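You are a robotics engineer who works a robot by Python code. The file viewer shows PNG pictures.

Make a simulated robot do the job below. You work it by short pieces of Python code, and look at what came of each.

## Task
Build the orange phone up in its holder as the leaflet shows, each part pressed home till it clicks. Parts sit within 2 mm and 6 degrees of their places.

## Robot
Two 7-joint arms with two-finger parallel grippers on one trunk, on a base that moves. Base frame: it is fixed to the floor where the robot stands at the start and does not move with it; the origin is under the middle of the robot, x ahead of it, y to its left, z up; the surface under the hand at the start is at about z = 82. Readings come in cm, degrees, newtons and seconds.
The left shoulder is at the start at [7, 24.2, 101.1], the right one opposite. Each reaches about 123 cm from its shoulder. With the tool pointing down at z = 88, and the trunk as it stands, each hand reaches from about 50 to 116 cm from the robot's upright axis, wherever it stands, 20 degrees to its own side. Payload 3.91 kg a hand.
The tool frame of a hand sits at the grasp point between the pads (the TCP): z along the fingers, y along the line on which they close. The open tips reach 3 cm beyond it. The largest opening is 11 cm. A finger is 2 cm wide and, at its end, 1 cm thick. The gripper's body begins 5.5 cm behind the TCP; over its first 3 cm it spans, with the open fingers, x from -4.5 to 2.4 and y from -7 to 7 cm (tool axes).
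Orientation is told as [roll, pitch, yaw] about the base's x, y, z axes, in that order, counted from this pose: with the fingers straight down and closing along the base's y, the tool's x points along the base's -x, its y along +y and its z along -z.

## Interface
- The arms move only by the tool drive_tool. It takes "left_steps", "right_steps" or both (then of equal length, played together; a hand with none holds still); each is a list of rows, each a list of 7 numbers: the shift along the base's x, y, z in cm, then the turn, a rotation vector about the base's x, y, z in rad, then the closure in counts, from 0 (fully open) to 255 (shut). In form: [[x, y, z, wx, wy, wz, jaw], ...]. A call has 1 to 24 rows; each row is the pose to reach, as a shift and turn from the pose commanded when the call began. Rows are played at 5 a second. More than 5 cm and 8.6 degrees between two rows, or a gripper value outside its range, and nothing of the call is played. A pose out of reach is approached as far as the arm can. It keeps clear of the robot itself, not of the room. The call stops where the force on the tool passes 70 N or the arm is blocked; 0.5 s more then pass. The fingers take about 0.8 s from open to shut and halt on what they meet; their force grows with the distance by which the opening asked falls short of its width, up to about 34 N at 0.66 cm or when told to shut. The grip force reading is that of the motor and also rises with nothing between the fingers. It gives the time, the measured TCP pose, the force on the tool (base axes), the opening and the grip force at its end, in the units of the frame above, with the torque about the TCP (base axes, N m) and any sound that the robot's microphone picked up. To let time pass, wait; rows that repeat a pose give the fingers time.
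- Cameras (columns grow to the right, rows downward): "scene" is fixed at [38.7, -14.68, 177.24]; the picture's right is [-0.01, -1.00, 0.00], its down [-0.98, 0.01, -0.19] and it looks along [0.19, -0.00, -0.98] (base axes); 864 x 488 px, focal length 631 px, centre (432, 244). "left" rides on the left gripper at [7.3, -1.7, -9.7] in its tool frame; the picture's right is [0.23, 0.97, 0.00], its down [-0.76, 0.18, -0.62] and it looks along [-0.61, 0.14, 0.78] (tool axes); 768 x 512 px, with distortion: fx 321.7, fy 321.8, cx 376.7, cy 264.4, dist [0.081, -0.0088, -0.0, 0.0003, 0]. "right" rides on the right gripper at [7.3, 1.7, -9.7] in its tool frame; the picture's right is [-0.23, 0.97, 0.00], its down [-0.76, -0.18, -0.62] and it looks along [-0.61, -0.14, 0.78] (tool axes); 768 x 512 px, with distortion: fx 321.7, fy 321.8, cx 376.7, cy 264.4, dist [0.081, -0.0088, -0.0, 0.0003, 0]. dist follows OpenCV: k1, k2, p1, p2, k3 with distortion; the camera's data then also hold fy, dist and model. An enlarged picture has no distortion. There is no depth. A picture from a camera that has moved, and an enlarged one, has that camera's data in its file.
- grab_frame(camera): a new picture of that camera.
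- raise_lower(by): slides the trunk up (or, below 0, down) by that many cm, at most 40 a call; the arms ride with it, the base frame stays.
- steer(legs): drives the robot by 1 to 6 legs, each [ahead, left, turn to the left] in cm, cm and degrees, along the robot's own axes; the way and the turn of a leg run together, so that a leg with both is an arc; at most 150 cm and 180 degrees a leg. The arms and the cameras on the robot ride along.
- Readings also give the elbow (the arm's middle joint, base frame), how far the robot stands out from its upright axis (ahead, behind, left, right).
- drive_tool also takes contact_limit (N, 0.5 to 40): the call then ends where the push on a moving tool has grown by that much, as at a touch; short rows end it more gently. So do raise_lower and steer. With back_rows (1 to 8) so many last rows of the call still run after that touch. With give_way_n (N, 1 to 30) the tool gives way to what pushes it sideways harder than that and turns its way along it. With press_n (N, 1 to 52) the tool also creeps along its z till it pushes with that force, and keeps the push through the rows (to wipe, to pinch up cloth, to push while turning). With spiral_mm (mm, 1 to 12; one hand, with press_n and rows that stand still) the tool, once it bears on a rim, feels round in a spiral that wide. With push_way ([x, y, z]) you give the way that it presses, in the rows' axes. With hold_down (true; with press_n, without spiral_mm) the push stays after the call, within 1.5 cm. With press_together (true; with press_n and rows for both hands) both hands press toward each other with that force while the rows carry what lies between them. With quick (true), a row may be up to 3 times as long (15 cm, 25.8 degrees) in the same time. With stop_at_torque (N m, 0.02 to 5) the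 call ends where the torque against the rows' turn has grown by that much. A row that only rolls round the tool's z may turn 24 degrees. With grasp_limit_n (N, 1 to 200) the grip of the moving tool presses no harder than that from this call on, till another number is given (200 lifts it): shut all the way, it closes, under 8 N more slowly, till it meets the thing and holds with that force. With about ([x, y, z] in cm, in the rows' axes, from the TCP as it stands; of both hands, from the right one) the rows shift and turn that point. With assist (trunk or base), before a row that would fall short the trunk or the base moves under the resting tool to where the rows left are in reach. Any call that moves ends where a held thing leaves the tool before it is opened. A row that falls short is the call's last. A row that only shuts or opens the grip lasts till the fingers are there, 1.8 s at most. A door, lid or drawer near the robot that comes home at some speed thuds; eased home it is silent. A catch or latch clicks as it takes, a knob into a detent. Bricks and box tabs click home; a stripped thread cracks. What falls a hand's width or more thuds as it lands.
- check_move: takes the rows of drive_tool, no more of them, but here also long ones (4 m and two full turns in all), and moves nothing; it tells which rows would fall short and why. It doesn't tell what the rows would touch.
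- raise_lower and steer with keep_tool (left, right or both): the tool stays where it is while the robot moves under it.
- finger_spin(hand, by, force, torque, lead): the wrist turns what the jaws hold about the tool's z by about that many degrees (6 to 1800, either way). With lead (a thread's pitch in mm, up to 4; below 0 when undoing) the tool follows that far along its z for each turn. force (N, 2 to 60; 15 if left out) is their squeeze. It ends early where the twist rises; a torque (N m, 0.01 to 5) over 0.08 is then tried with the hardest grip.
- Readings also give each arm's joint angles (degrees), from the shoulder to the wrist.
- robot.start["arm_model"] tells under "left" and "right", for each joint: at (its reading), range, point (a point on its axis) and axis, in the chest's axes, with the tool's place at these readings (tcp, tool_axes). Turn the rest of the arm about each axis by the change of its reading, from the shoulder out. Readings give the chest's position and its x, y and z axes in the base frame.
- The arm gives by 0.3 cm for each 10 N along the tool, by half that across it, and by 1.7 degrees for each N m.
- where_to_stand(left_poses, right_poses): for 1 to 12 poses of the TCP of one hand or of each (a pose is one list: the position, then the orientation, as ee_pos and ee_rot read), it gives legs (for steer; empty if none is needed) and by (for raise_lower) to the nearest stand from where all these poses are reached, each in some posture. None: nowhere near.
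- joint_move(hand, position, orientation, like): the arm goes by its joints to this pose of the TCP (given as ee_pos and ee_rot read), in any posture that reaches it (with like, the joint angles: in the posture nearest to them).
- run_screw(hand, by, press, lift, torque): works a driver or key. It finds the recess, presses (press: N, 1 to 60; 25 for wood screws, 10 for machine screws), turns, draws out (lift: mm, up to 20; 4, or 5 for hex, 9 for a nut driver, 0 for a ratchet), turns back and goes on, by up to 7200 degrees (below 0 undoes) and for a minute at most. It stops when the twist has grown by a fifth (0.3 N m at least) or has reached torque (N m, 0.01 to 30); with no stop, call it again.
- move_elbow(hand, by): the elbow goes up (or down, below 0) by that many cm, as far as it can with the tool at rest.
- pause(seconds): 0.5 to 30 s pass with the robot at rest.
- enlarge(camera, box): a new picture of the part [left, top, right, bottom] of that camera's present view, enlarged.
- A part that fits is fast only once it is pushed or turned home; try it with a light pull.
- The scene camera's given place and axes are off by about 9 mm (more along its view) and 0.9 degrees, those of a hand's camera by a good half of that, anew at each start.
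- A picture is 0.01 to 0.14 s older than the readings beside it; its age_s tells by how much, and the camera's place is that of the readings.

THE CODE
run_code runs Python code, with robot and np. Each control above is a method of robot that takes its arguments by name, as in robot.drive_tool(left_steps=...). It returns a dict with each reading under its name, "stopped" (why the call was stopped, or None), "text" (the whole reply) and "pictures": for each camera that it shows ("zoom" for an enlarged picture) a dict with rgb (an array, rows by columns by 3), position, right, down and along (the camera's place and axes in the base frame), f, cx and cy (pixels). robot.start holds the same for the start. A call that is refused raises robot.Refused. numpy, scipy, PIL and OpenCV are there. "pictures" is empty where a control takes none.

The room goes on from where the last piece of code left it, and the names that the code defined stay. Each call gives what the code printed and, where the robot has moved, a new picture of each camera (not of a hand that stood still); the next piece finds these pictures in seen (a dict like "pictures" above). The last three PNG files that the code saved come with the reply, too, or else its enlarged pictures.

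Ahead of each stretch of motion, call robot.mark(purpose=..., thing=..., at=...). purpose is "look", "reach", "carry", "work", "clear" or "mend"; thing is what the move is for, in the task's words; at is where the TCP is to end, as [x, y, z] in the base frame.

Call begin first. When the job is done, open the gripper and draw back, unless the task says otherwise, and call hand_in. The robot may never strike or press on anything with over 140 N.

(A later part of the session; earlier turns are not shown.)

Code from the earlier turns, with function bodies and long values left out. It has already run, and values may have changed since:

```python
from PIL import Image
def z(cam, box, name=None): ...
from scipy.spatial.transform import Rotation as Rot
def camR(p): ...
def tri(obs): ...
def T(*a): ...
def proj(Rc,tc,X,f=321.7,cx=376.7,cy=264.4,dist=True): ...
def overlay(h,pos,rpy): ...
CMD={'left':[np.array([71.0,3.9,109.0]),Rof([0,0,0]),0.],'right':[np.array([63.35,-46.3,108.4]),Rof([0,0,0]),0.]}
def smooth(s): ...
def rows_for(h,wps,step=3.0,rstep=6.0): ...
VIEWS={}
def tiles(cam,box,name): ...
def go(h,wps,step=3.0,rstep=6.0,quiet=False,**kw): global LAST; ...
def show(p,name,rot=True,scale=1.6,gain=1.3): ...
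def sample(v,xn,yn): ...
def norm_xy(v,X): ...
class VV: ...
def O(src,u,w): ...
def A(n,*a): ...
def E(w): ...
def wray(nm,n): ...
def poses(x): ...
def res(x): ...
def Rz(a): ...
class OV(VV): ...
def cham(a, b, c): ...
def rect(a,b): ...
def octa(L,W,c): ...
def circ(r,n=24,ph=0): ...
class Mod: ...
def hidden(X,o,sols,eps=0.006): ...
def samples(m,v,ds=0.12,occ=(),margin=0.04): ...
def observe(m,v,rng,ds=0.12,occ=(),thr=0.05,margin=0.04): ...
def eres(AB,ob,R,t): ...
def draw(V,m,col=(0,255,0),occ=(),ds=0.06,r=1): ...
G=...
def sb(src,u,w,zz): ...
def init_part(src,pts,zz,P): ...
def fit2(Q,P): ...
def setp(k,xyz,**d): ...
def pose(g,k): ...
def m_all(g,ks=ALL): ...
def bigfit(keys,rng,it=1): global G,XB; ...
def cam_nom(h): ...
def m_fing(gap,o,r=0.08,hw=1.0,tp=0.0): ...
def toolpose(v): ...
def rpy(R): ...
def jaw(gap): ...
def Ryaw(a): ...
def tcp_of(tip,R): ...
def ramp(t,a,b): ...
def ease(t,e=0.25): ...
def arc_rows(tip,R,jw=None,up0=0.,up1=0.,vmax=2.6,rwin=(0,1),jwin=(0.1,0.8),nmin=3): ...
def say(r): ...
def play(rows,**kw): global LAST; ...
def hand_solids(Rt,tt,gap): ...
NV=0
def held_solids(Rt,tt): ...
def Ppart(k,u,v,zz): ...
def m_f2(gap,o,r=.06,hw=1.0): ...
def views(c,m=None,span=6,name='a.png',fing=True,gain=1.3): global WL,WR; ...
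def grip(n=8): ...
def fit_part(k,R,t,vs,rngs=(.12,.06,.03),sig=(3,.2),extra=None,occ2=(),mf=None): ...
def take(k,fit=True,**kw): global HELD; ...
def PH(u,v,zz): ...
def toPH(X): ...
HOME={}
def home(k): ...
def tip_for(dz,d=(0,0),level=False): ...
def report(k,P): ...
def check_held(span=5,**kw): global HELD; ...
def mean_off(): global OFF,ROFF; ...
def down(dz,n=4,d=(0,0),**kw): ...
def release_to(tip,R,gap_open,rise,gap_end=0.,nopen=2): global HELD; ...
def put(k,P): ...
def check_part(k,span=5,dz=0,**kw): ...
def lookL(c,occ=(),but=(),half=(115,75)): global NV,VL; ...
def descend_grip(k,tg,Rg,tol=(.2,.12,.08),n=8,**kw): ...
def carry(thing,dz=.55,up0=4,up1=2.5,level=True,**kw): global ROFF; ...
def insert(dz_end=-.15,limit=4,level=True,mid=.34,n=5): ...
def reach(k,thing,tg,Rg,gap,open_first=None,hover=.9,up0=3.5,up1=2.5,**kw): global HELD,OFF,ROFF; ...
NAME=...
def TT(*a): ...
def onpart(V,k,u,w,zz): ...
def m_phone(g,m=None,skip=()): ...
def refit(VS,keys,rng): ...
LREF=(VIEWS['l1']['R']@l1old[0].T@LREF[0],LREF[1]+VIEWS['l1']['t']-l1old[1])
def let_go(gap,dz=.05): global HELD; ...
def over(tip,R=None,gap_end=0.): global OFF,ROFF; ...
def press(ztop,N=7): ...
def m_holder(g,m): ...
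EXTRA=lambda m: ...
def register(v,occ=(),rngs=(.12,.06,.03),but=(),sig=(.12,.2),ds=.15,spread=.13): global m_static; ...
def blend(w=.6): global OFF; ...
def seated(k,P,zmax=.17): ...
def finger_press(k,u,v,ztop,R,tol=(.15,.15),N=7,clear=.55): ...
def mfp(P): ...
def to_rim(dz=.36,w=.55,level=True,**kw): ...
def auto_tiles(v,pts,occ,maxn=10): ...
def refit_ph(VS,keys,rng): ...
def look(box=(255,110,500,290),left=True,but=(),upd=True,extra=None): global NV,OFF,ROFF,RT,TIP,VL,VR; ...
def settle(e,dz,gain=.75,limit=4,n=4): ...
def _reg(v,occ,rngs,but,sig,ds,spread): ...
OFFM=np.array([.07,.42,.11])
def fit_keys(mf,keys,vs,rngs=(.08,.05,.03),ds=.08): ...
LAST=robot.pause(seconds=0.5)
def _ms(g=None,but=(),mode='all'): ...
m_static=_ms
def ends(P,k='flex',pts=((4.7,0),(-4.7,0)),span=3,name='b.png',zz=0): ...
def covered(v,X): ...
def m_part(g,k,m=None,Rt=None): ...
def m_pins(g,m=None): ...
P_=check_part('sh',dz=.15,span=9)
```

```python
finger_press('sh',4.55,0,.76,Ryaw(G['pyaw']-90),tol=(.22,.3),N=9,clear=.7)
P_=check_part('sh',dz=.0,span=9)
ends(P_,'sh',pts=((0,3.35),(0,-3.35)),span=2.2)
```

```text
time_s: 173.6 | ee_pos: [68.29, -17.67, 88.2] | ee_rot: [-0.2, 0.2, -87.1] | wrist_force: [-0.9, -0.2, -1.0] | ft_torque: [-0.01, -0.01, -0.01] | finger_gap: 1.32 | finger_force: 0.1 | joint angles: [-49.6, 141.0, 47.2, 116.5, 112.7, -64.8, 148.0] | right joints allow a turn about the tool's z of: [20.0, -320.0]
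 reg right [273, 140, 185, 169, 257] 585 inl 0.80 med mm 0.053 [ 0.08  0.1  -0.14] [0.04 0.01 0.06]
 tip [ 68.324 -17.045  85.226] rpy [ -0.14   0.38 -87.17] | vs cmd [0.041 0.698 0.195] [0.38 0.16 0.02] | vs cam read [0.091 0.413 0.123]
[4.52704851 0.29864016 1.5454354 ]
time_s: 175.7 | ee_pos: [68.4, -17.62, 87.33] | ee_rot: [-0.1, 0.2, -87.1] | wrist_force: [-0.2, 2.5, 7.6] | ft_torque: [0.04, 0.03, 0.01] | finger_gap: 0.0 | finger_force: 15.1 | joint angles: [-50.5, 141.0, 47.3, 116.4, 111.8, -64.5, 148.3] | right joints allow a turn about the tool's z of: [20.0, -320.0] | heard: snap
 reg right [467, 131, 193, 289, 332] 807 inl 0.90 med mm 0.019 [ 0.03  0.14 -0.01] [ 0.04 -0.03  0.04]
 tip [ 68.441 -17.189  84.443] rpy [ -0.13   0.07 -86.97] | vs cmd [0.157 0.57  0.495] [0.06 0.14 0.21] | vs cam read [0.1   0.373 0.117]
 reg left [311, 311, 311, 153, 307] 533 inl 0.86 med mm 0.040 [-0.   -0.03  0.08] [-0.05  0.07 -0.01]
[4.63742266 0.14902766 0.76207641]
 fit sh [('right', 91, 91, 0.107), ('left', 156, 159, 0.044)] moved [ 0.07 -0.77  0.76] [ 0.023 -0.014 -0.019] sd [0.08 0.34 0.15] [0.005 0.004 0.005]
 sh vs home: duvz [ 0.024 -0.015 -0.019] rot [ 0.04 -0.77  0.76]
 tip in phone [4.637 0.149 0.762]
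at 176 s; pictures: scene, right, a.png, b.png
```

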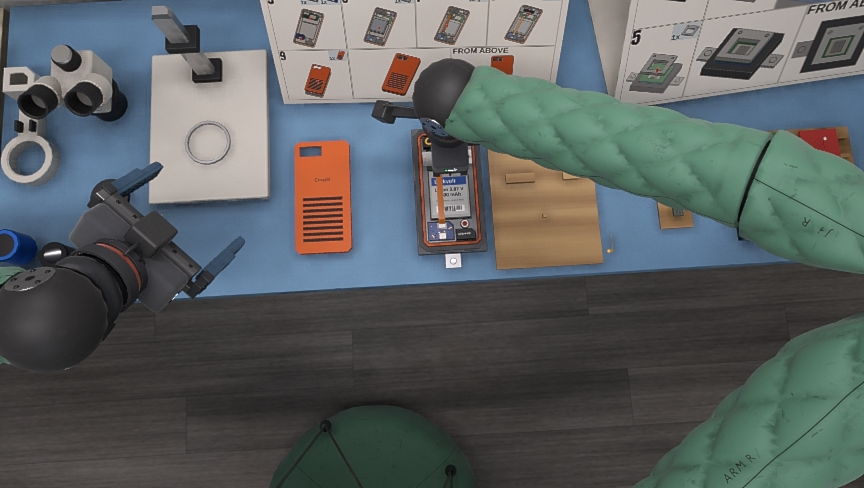

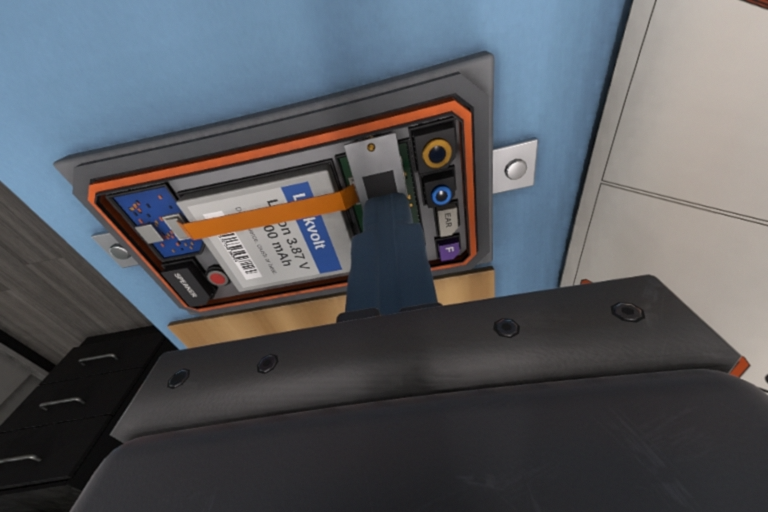

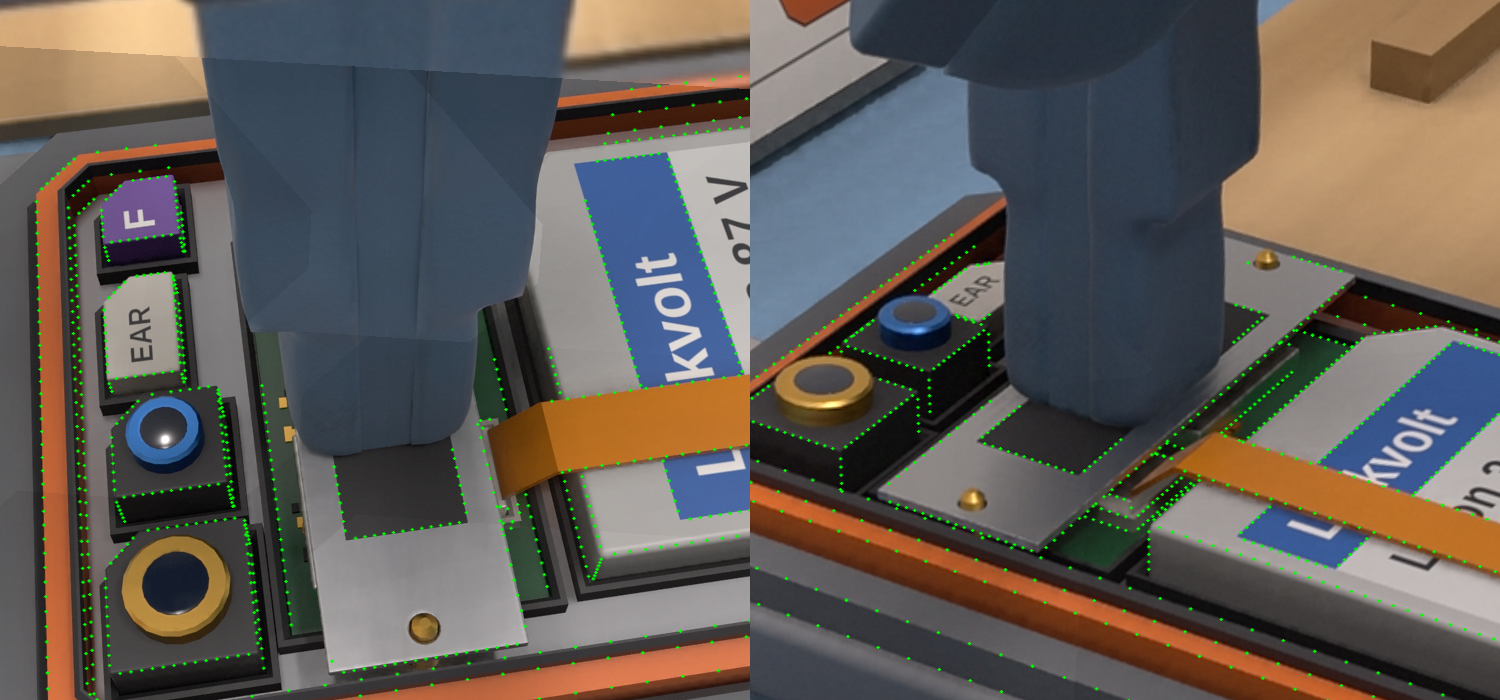

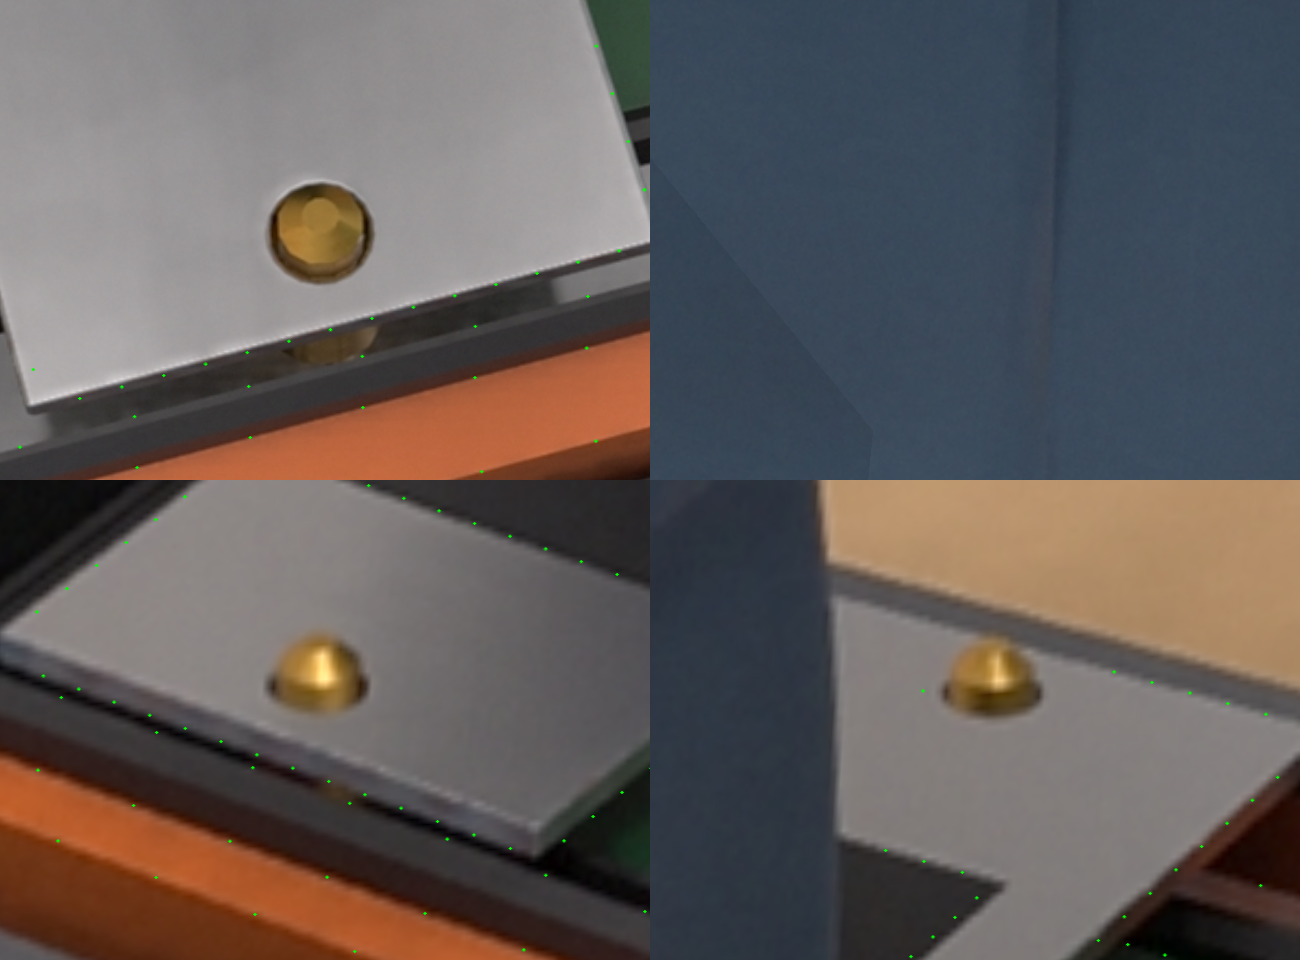

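```python
put('sh',P_)
Rg=Ryaw(G['cov_yaw']);tg=Ppart('cov',0,0,.3)
OFF=OFFM.copy();ROFF=np.eye(3)
rows=arc_rows(tg,Rg,jaw(9.6),4,4,vmax=2.4,rwin=(.14,.96),jwin=(.3,.7))
print(len(rows),robot.check_move(right_steps=rows)['text'])
print({k:v for k,v in robot.grab_frame(camera='left').items() if k in('left_ee_pos','left_ee_rot','left_elbow','right_elbow')})
print([ (j['range'],j['at']) for j in robot.start['arm_model']['right']['joints']] if 'joints' in robot.start['arm_model']['right'] else robot.start['arm_model']['right'])
X=np.array([Ppart('cov',u,w,.9) for u in(-8,0) for w in(-4,4)]);out=[]
for n,v in VIEWS.items():
    ok,d=covered(v,X)
    if ok: out.append((n,round(d,1),(v['t']-X.mean(0)).round(0).tolist()))
print(out)
OV(VIEWS['s0'],Ppart('cov',0,0,.9),G['cov_yaw']-90,70,1400,700).save('a.png')
VV(VIEWS['l0'],Ppart('cov',0,0,.5),22,1300,900).save('b.png')
```

```text
16 right hand would fall short: row 11, 12, 13, 14, 15, 16 (row 11: joint 1, 2 at its end (1 is at the shoulder); short by 1.9 cm and 7.0 degrees; another posture of the arm reaches the last pose; with assist the robot looks for a place from which the rows are in reach)
{}
{'at': [-12.98, 124.33, 22.39, 110.74, 123.16, -83.78, 29.8], 'range': [[-66.0, 170.0], [-23.0, 147.0], [-147.0, 147.0], [2.0, 144.0], [-164.0, 164.0], [-115.0, 115.0], [-172.0, 172.0]], 'point': [[6.14, -15.34, 0.16], [6.14, -24.0, 0.19], [8.12, -37.38, 9.15], [16.34, -67.79, 30.46], [31.85, -62.49, 30.99], [61.2, -45.75, 27.72], [61.29, -45.78, 22.22]], 'axis': [[0.0, -1.0, 0.0025], [-0.9763, 0.0006, 0.2164], [0.122, -0.8245, 0.5526], [-0.2066, 0.5234, 0.8266], [0.8646, 0.4931, -0.0961], [0.4964, -0.868, 0.012], [0.0166, -0.0044, -0.9999]], 'slides': [False, False, False, False, False, False, False], 'tcp': [61.52, -45.84, 8.73],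 'tool_axes': [[-0.9999, 0.0005, -0.0166], [0.0005, 1.0, -0.0044], [0.0166, -0.0044, -0.9999]]}
[('s0', np.float64(96.5), [-21.0, -16.0, 93.0])]
at 176 s; pictures: scene, a.png, b.png
```

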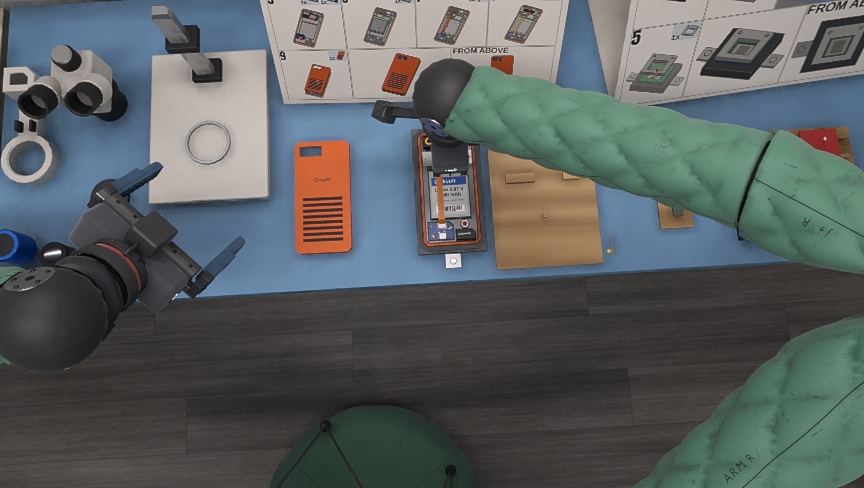

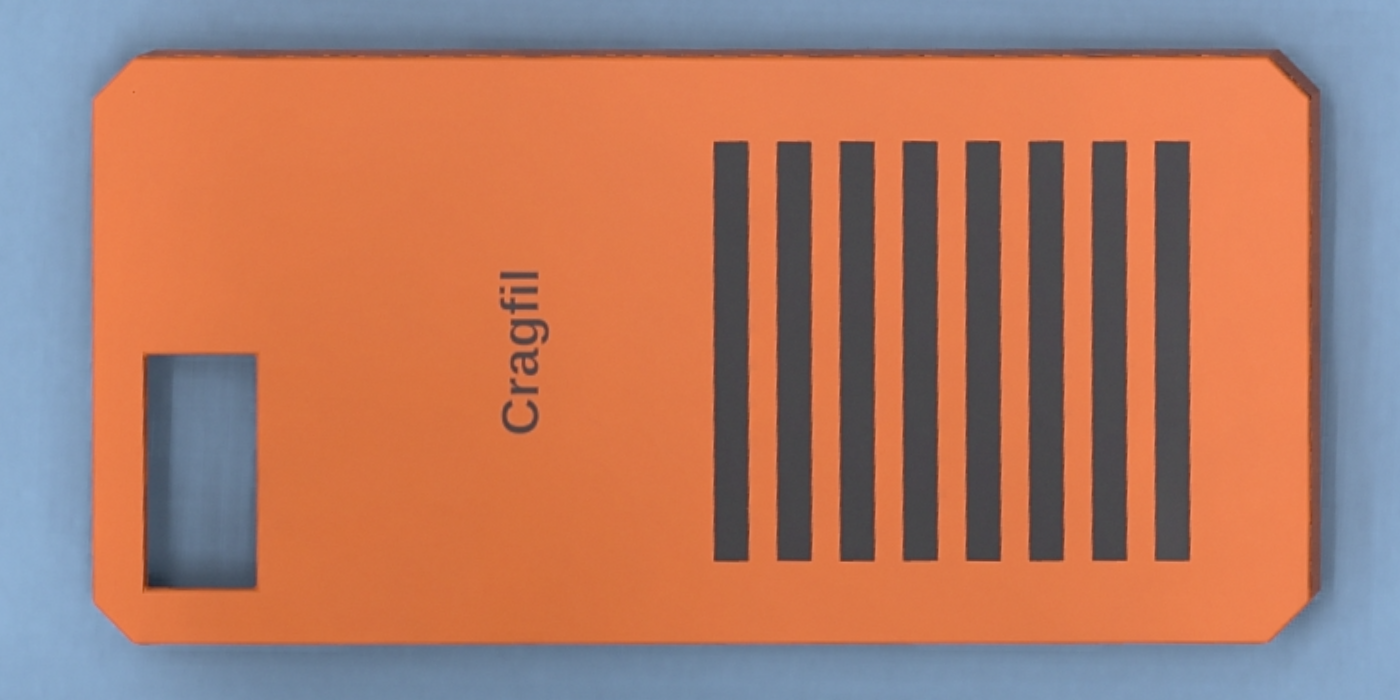

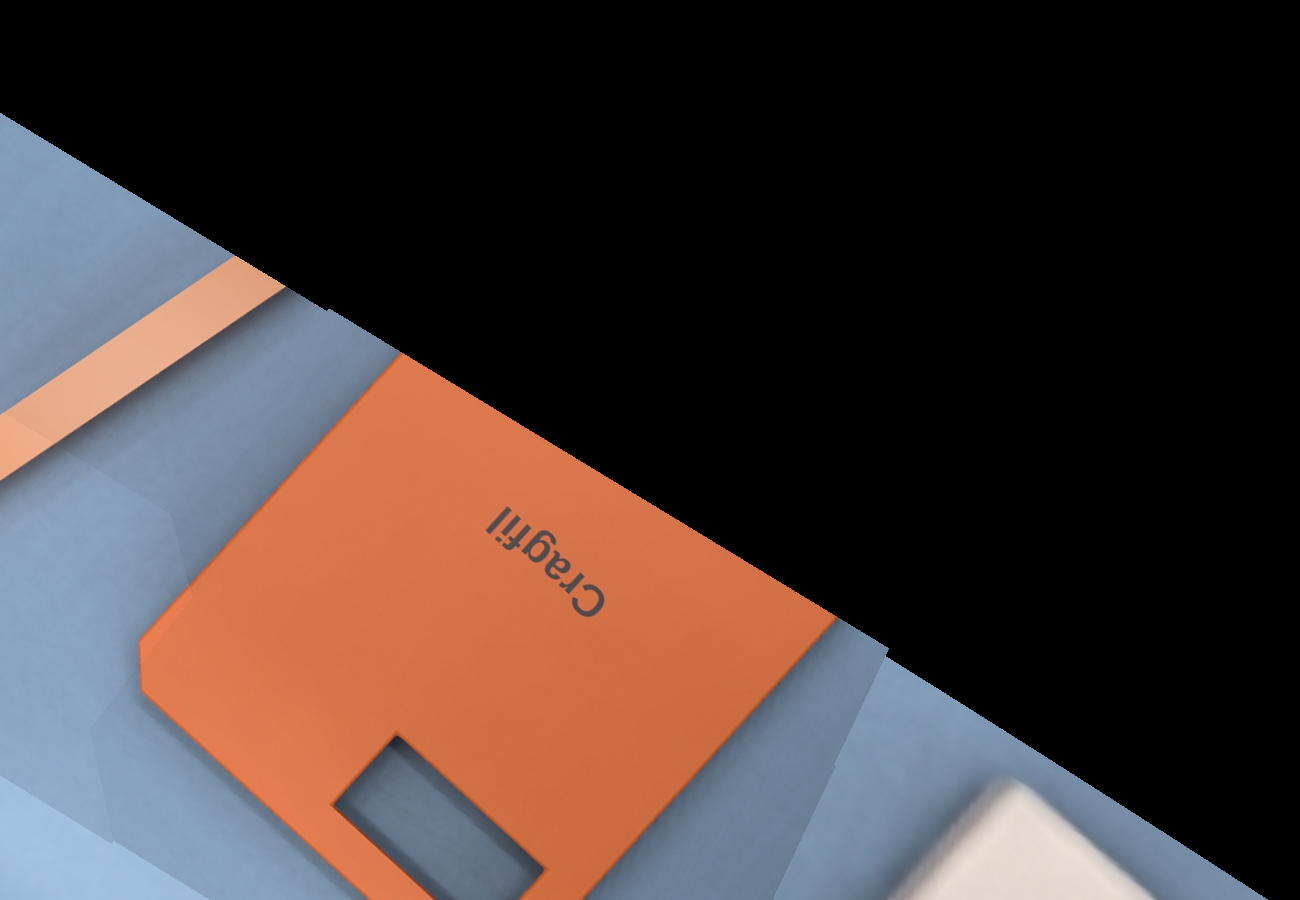

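```python
print(LAST['text'])
Rl=Rot.from_euler('xyz',LAST['left_ee_rot'],degrees=True).as_matrix()@np.diag([-1,1,-1.]);pl=np.array(LAST['left_ee_pos'])
for q in([0,6,3],[0,-6,3],[7.3,-1.7,-9.7],[0,0,-19],[-4.5,8,-5.5],[-4.5,-8,-5.5]): print(q,(pl+Rl@q).round(1))
for dy in(4,6,8,10):
    rows=arc_rows(tg-[0,dy,0],Rg,jaw(9.6),4,4,vmax=2.4,rwin=(.14,.96),jwin=(.3,.7));print(dy,robot.check_move(right_steps=rows)['text'])
pc=tcp_of(tg,Rg);pp=tcp_of(PH(0,0,G['zo']+.3),Rg)
print(robot.where_to_stand(right_poses=[[*map(float,pc),0,0,2.],[*map(float,pc+[0,0,5]),0,0,2.],[*map(float,pp),0,0,2.8]])['text'])
z('scene',[0,0,300,170],'a.png')
Image.fromarray(np.vstack([robot.grab_frame(camera='left')['pictures']['left']['rgb'],VIEWS['l0']['full']['rgb']])).save('b.png')
Image.fromarray(np.vstack([VIEWS['s0']['full']['rgb'][:,:768],VIEWS['r0']['full']['rgb']])).save('c.png')
```

```text
time_s: 175.7
left_ee_pos: [54.1, 11.98, 107.94]
left_ee_rot: [21.9, -37.7, -57.1]
left_wrist_force: [0.4, 0.3, 0.6]
left_ft_torque: [-0.03, 0.01, 0.0]
left_finger_gap: 10.99
left_finger_force: 0.1
left_joint angles: [102.9, 53.5, -69.5, 142.1, -100.5, 85.4, -139.0]
left_elbow: [40.49, 65.67, 110.6]
right_ee_pos: [68.4, -17.62, 87.33]
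right_ee_rot: [-0.1, 0.2, -87.1]
right_wrist_force: [-0.2, 2.5, 7.6]
right_ft_torque: [0.04, 0.03, 0.01]
right_finger_gap: 0.0
right_finger_force: 15.1
right_joint angles: [-50.5, 141.0, 47.3, 116.4, 111.8, -64.5, 148.3]
right_elbow: [42.47, -56.14, 126.88]
right joints allow a turn about the tool's z of: [20.0, -320.0]
trunk travel left (down, up): [-45.5, 48.5]
robot x, y, heading: [0.21, -0.05, 0.3]
stands out: [74.7, 27.0, 74.5, 65.7]
chest position: [0.84, 0.09, 101.01]
chest axes: [[1.0, 0.0, -0.0077], [0.0, 1.0, -0.0006], [0.0077, 0.0006, 1.0]]
heard: snap
[0, 6, 3] [ 59.9  15.3 107.5]
[0, -6, 3] [ 52.   7. 104.]
[7.3, -1.7, -9.7] [ 43.8  18.3 110.1]
[0, 0, -19] [ 42.3  17.2 121.9]
[-4.5, 8, -5.5] [ 57.9  16.1 117.1]
[-4.5, -8, -5.5] [ 47.4   4.9 112.4]
4 right hand would fall short: row 13, 14, 15, 16 (row 13: joint 1, 2 at its end (1 is at the shoulder); short by 1.2 cm and 7.0 degrees; another posture of the arm reaches the last pose; with assist the robot looks for a place from which the rows are in reach)
6 every row is in reach
8 every row is in reach
10 every row is in reach
legs: []
by: 0.0
at 176 s; pictures: scene, a.png, b.png, c.png
```

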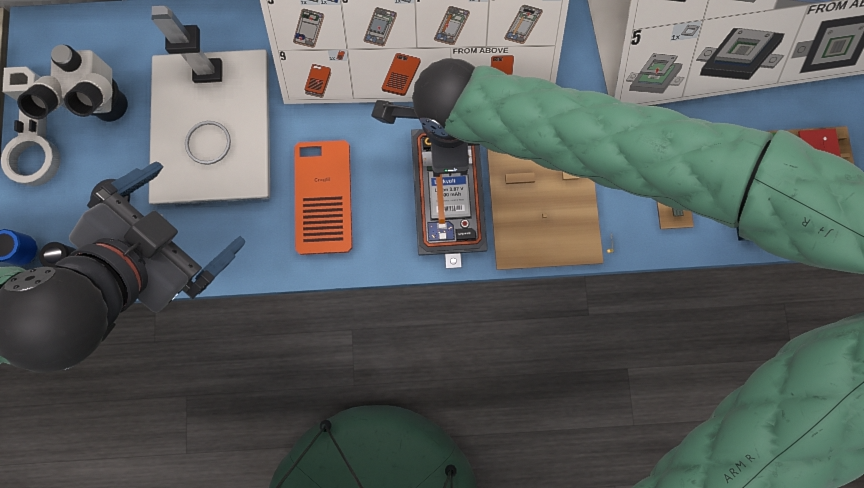

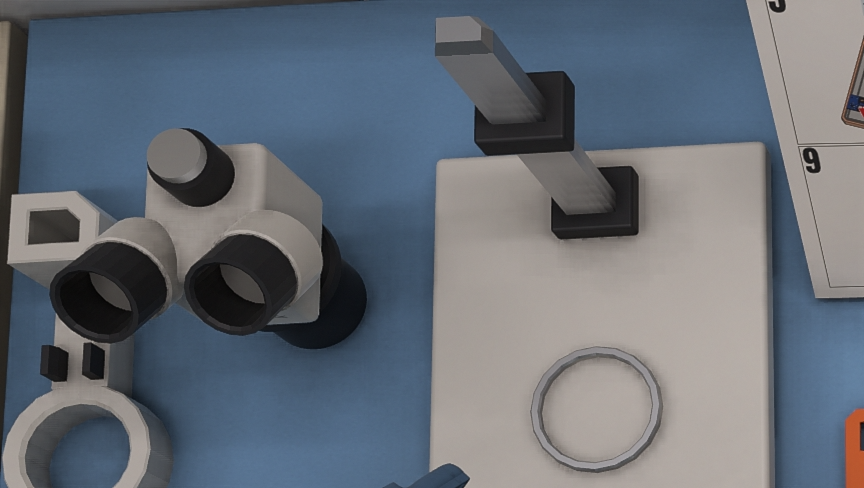

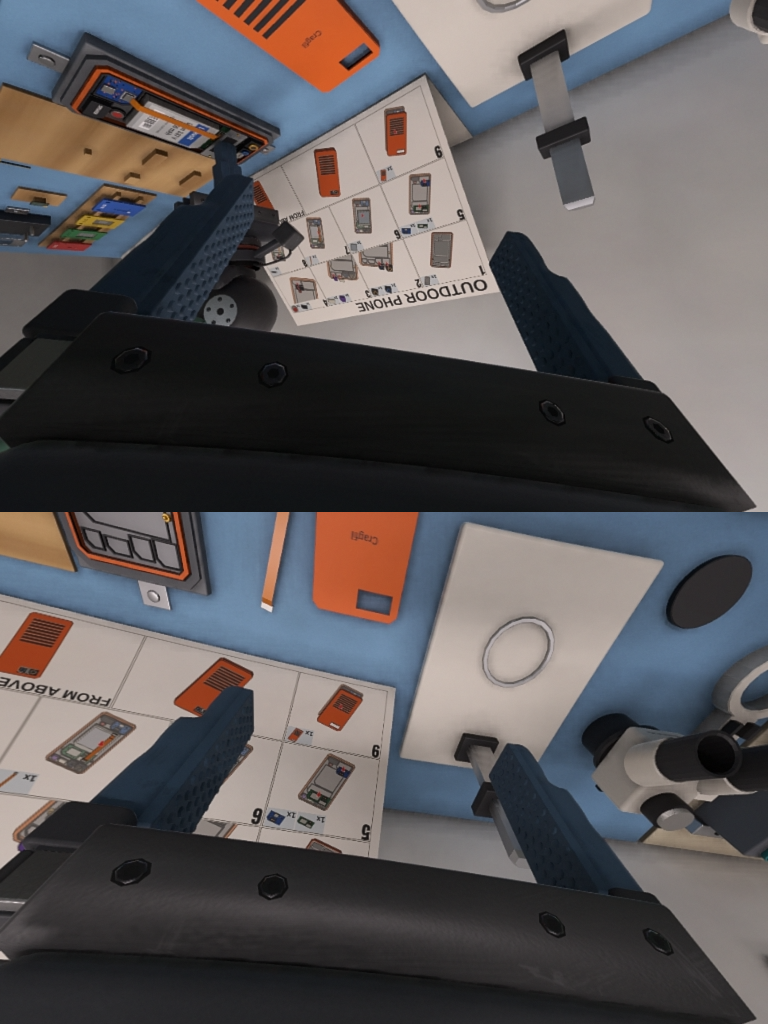

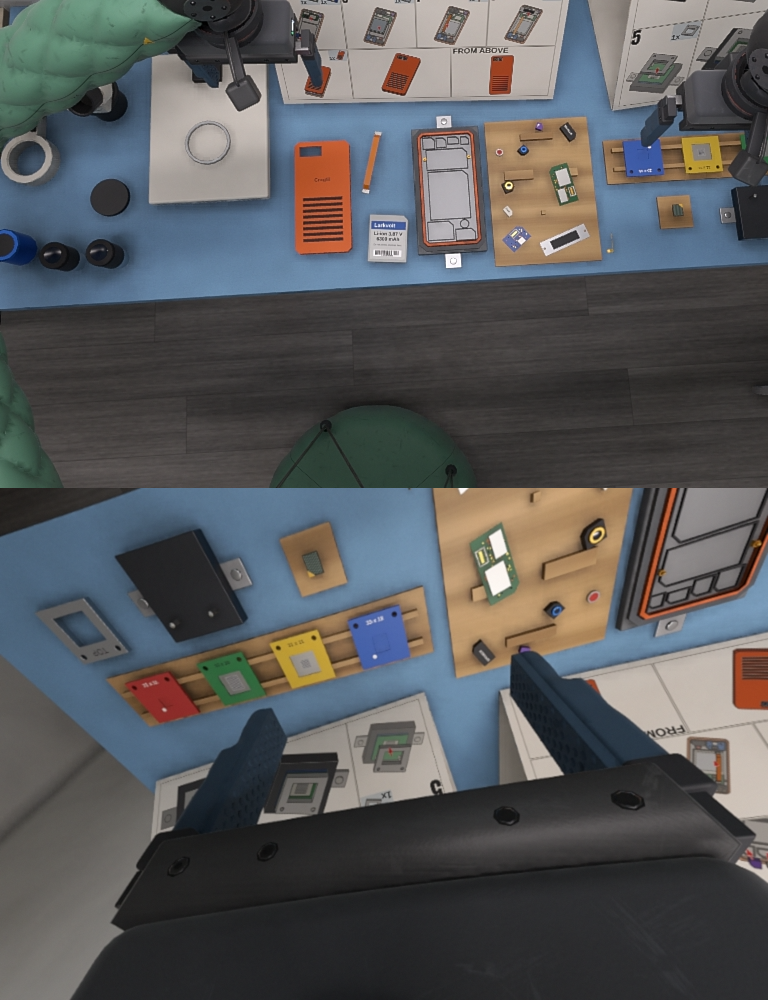

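```python
_mp5=m_part
G.update(cov_su=-.45,cov_sp=.9,cov_sw=.5,cov_sl=6.0,cov_sh=.02,cov_L=G['L'],cov_W=G['W'],cov_c=G['c'],cov_wu=7.15,cov_wv=1.73,cov_wa=1.62,cov_wb=3.38)
def m_part(g,k,m=None,Rt=None):
    if k!='cov': return _mp5(g,k,m,Rt)
    m=(m or Mod()).at(*(Rt or pose(g,k)));h=g['cov_h'];m.prism(octa(g['cov_L'],g['cov_W'],g['cov_c']),0,h,False)
    for i in (0,2,5,7): m.ring(rect(g['cov_sw'],g['cov_sl'])+[g['cov_su']-i*g['cov_sp'],0],h+g['cov_sh'])
    m.ring(rect(g['cov_wa'],g['cov_wb'])+[g['cov_wu'],g['cov_wv']],h+.002,1)
    return m
HOME['cov']=(Rz(G['pyaw']),PH(0,0,G['zo']))
MODE='table';OFF=OFFM.copy();ROFF=np.eye(3)
Rg=Ryaw(G['cov_yaw']);tg=Ppart('cov',0,0,.28);print(tg)
hv=np.array([tg[0],tg[1]-8,85.7])
rows=arc_rows(hv,Rg,jaw(9.8),3.2,1.0,vmax=2.4,rwin=(.14,.98),jwin=(.25,.8))
txt=robot.check_move(right_steps=rows)['text'];print(len(rows),txt);print(np.round(rows,2)[:,[0,1,2,5,6]]);assert txt.startswith('every')
robot.mark(purpose='reach',thing=NAME['cov'],at=tcp_of(tg,Rg).round(1).tolist())
r1=play(rows,grasp_limit_n=25)
assert not r1['stopped']
gl0=robot.grab_frame(camera='left')['pictures']['left']
r2=robot.steer(legs=[[0,8,0]]);print(r2['text']);LAST=r2
```

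```text
[63.01197794  1.52755647 82.30740175]
15 every row is in reach
[[ -0.     0.     0.18   0.   255.  ]
 [ -0.01   0.02   0.69   0.   255.  ]
 [ -0.12   0.23   1.43   0.03 255.  ]
 [ -0.43   0.88   2.13   0.14 248.12]
 [ -0.92   1.86   2.58   0.28 220.58]
 [ -1.48   3.02   2.84   0.43 193.04]
 [ -2.1    4.26   2.96   0.58 165.5 ]
 [ -2.72   5.53   2.99   0.72 137.97]
 [ -3.33   6.77   2.94   0.87 110.43]
 [ -3.91   7.95   2.82   1.01  82.89]
 [ -4.43   9.     2.66   1.16  55.36]
 [ -4.87   9.89   2.45   1.3   27.82]
 [ -5.19  10.55   2.18   1.45  27.82]
 [ -5.34  10.86   1.82   1.54  27.82]
 [ -5.35  10.87   1.64   1.56  27.82]]
time_s: 178.9 | ee_pos: [62.94, -6.81, 88.66] | ee_rot: [-0.2, 0.0, 2.1] | wrist_force: [-0.6, -0.2, 0.1] | ft_torque: [-0.02, -0.01, -0.01] | finger_gap: 9.82 | finger_force: 0.0 | joint angles: [-57.8, 145.7, 61.7, 120.5, 108.7, -70.1, 74.5] | right joints allow a turn about the tool's z of: [100.0, -240.0]
time_s: 180.7
left_ee_pos: [54.08, 19.89, 107.95]
left_ee_rot: [21.9, -37.7, -57.1]
left_wrist_force: [-0.2, 0.7, -0.5]
left_ft_torque: [0.03, -0.01, 0.0]
left_finger_gap: 10.99
left_finger_force: 0.0
left_joint angles: [103.0, 53.3, -69.4, 142.0, -100.4, 85.5, -139.0]
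left_elbow: [40.89, 73.47, 110.45]
right_ee_pos: [62.91, 1.03, 88.7]
right_ee_rot: [-0.2, 0.0, 1.8]
right_wrist_force: [-0.7, 0.2, 0.7]
right_ft_torque: [0.03, 0.01, -0.01]
right_finger_gap: 9.82
right_finger_force: 0.1
right_joint angles: [-57.8, 145.6, 61.7, 120.5, 108.7, -70.1, 74.5]
right_elbow: [47.29, -44.47, 124.02]
trunk travel left (down, up): [-45.4, 48.6]
robot x, y, heading: [-0.12, 8.01, -0.1]
stands out: [68.4, 27.0, 74.5, 61.2]
chest position: [0.91, 7.98, 100.85]
chest axes: [[1.0, 0.0001, -0.0085], [-0.0001, 1.0, -0.0007], [0.0085, 0.0007, 1.0]]
at 181 s; pictures: scene, right, left
```

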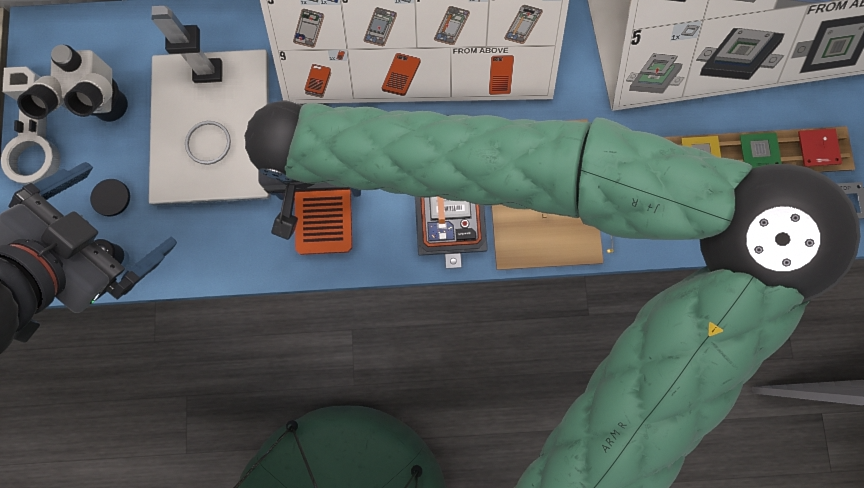

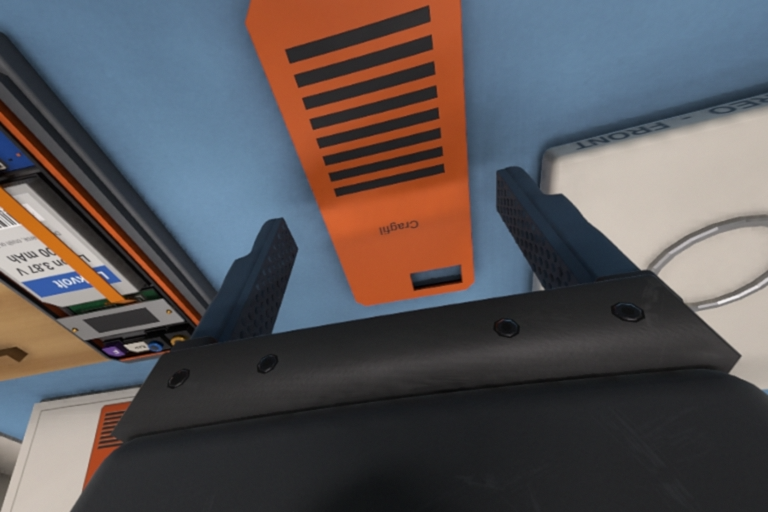

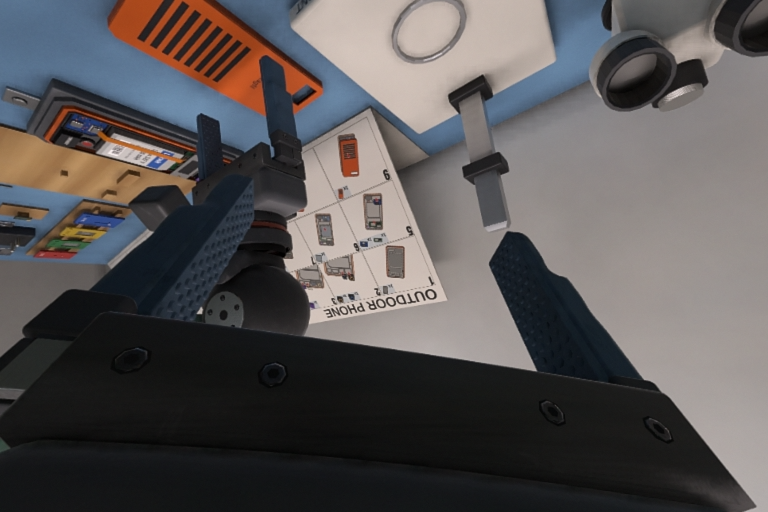

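```python
CMD['right'][0]=CMD['right'][0]+np.array([-.02,7.88,0]);CMD['left'][0]=CMD['left'][0]+np.array([-.02,7.89,0])
gl1=robot.grab_frame(camera='left')['pictures']['left']
dR=camR(gl1)@camR(gl0).T;dt=np.array(gl1['position'])-gl0['position'];print(dt,Rot.from_matrix(dR).as_rotvec()*57.3)
NV+=1;VL=tiles('left',[15,0,335,190],'l%d'%(NV+1));VL['R']=dR@LREF[0];VL['t']=LREF[1]+dt
hs=hand_solids(CMD['right'][1],CMD['right'][0]+OFFM,9.82)
MODE='all'
register(VL,hs,(.3,.18,.1),('cov',),(.3,.1),spread=.2)
register(VL,hs,(.12,.07,.04),('cov',),(.3,.1),spread=.08)
a=draw(VV(VL,PH(0,0,G['zf']),22,1500,600),m_static(),occ=hs,ds=.15).im;b=draw(VV(VL,Ppart('cov',0,0,.5),22,1500,750),m_static(),occ=hs,ds=.15).im
Image.fromarray(np.vstack([a,b])).save('a.png')
```

```text
[0.04 7.86 0.13] [ 0.12532241  0.07050561 -0.03866734]
 reg left [340, 355, 338, 341, 328] 1127 inl 0.45 med mm 0.113 [-0.03 -0.03  0.07] [-0.06  0.16 -0.02]
 reg left [385, 383, 384, 385, 384] 1108 inl 0.56 med mm 0.092 [-0.06 -0.04  0.04] [-0.04  0.02 -0.06]
at 181 s; pictures: a.png
```

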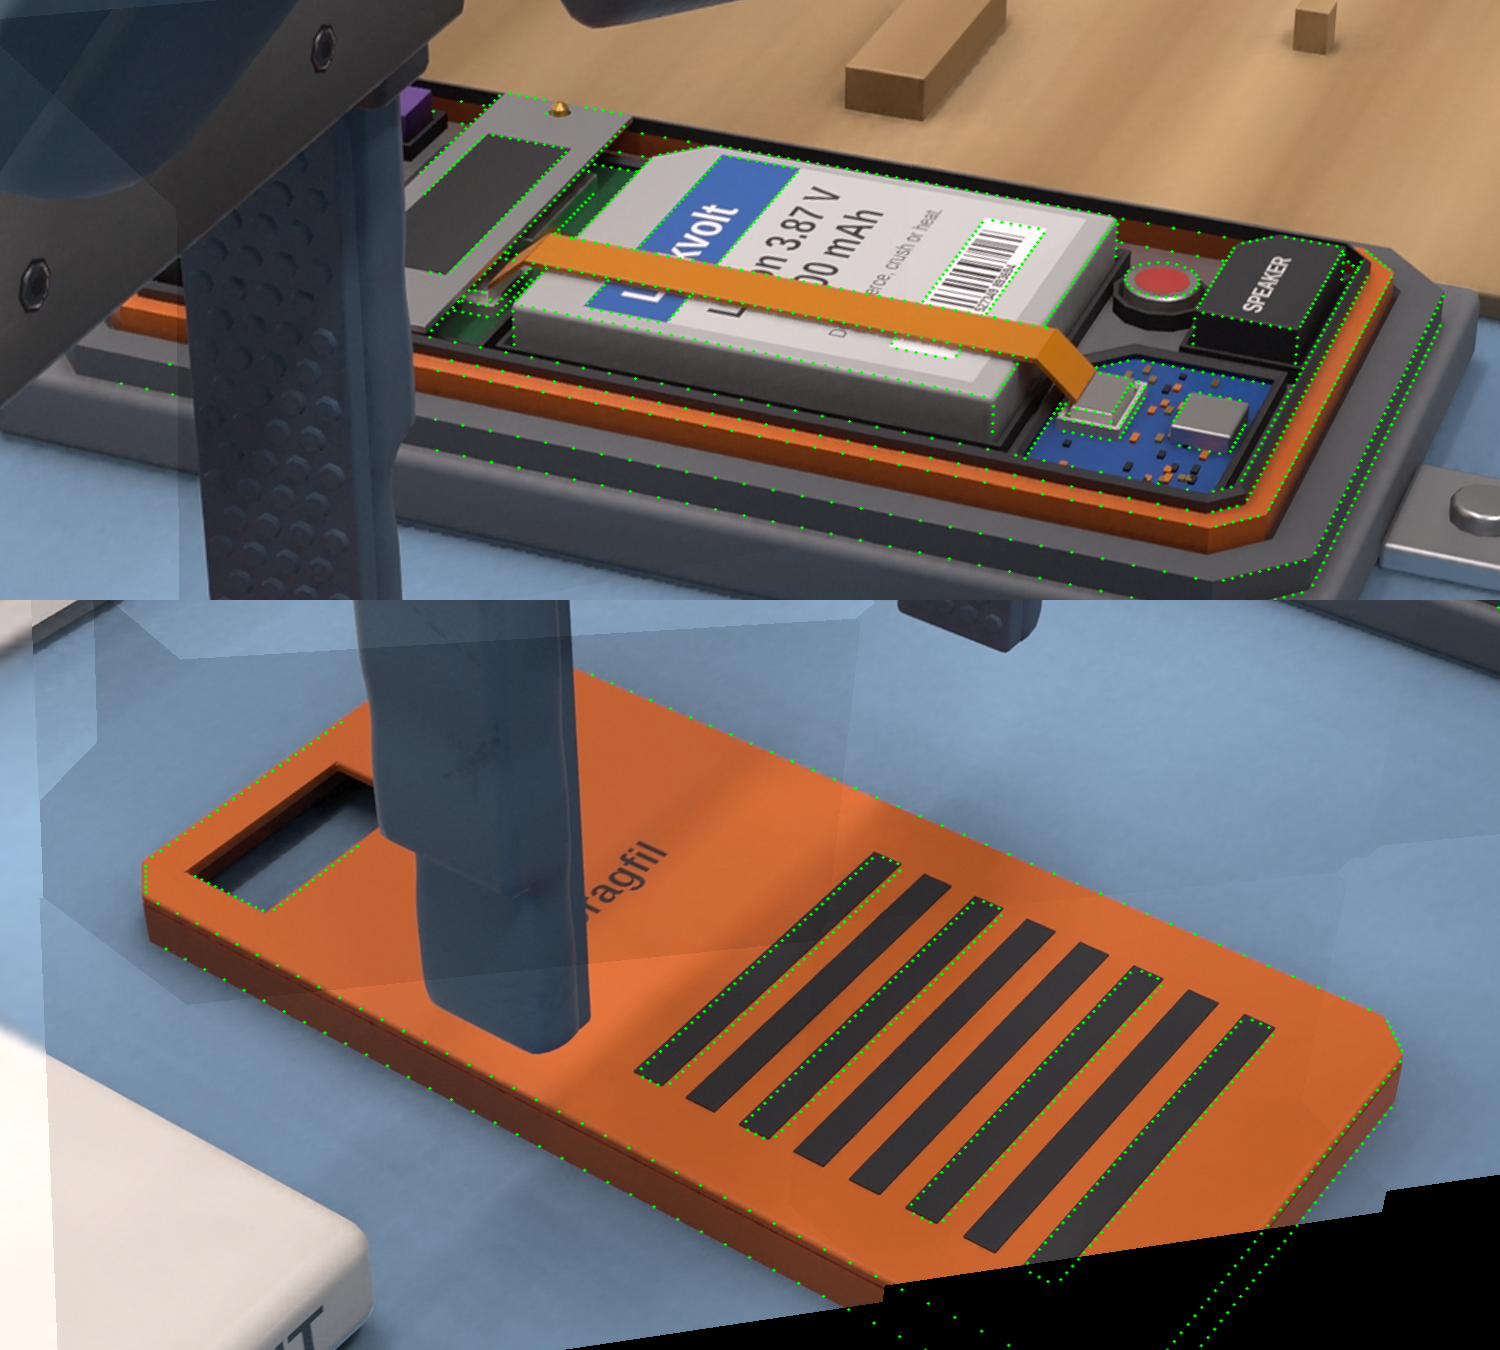

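```python
MODE='phone'
register(VL,hs,(.12,.07,.04),(),(.3,.1),spread=.08);LREF=[VL['R'].copy(),VL['t'].copy()];VL0=VL
S2=tiles('scene',[400,195,505,275],'s2');S2['R']=VIEWS['s1']['R'].copy();S2['t']=VIEWS['s1']['t'].copy()
arm=Mod().at(np.eye(3),[0,0,0]);arm.solid(rect(20,40)+[72.6,-17],85,86)
register(S2,arm.sol,(.12,.07,.04),(),(.1,.02),spread=.02)
rn=[k for k in VIEWS if k[0]=='r' and k[1:].isdigit() and int(k[1:])>=146];print([(k,toPH(VIEWS[k]['t']).round(1).tolist()) for k in rn])
print({k:round(G[k],3) for k in('hd','hc','hz','hz0','zo','zf','zl','wl','wi','zt')})
a=draw(OV(S2,PH(-7,0,G['zf']),G['pyaw'],110,1400,1100),m_holder(G,Mod()),ds=.15).im
Image.fromarray(a).save('a.png')
draw(OV(VIEWS['r153'],PH(-5,0,G['zf']),G['pyaw'],100,1400,1300),m_holder(G,Mod()),ds=.15).save('b.png')
draw(VV(VL,PH(-8,2,G['zf']),10,1400,900),m_holder(G,Mod()),ds=.15).save('c.png')
```

```text
reg left [302, 302, 302, 302, 302] 572 inl 0.85 med mm 0.034 [-0.02  0.04  0.01] [ 0.04 -0.06 -0.05]
 reg scene [245, 245, 245, 245, 245] 500 inl 0.85 med mm 0.033 [ 0.01 -0.02  0.04] [0. 0. 0.]
[('r147', [-8.9, 2.6, 14.6]), ('r149', [-8.9, 2.6, 14.5]), ('r151', [-8.9, 2.6, 14.5]), ('r153', [-9.0, 2.7, 15.1]), ('r154', [-8.9, 2.6, 14.6]), ('r156', [-10.2, -10.2, 13.4]), ('r158', [-10.0, -10.0, 12.5]), ('r159', [-9.9, -10.1, 12.6]), ('r161', [5.7, 7.1, 15.1]), ('r163', [5.8, 6.7, 14.9]), ('r165', [5.8, 6.8, 14.6]), ('r167', [5.9, 6.8, 14.5]), ('r169', [5.7, 7.9, 15.2]), ('r170', [5.8, 7.9, 14.4])]
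{'hd': np.float64(0.729), 'hc': np.float64(1.019), 'hz': np.float64(83.754), 'hz0': np.float64(83.256), 'zo': np.float64(84.08), 'zf': np.float64(83.681), 'zl': np.float64(84.328), 'wl': np.float64(0.324), 'wi': np.float64(0.426), 'zt': np.float64(82.027)}
at 181 s; pictures: a.png, b.png, c.png
```

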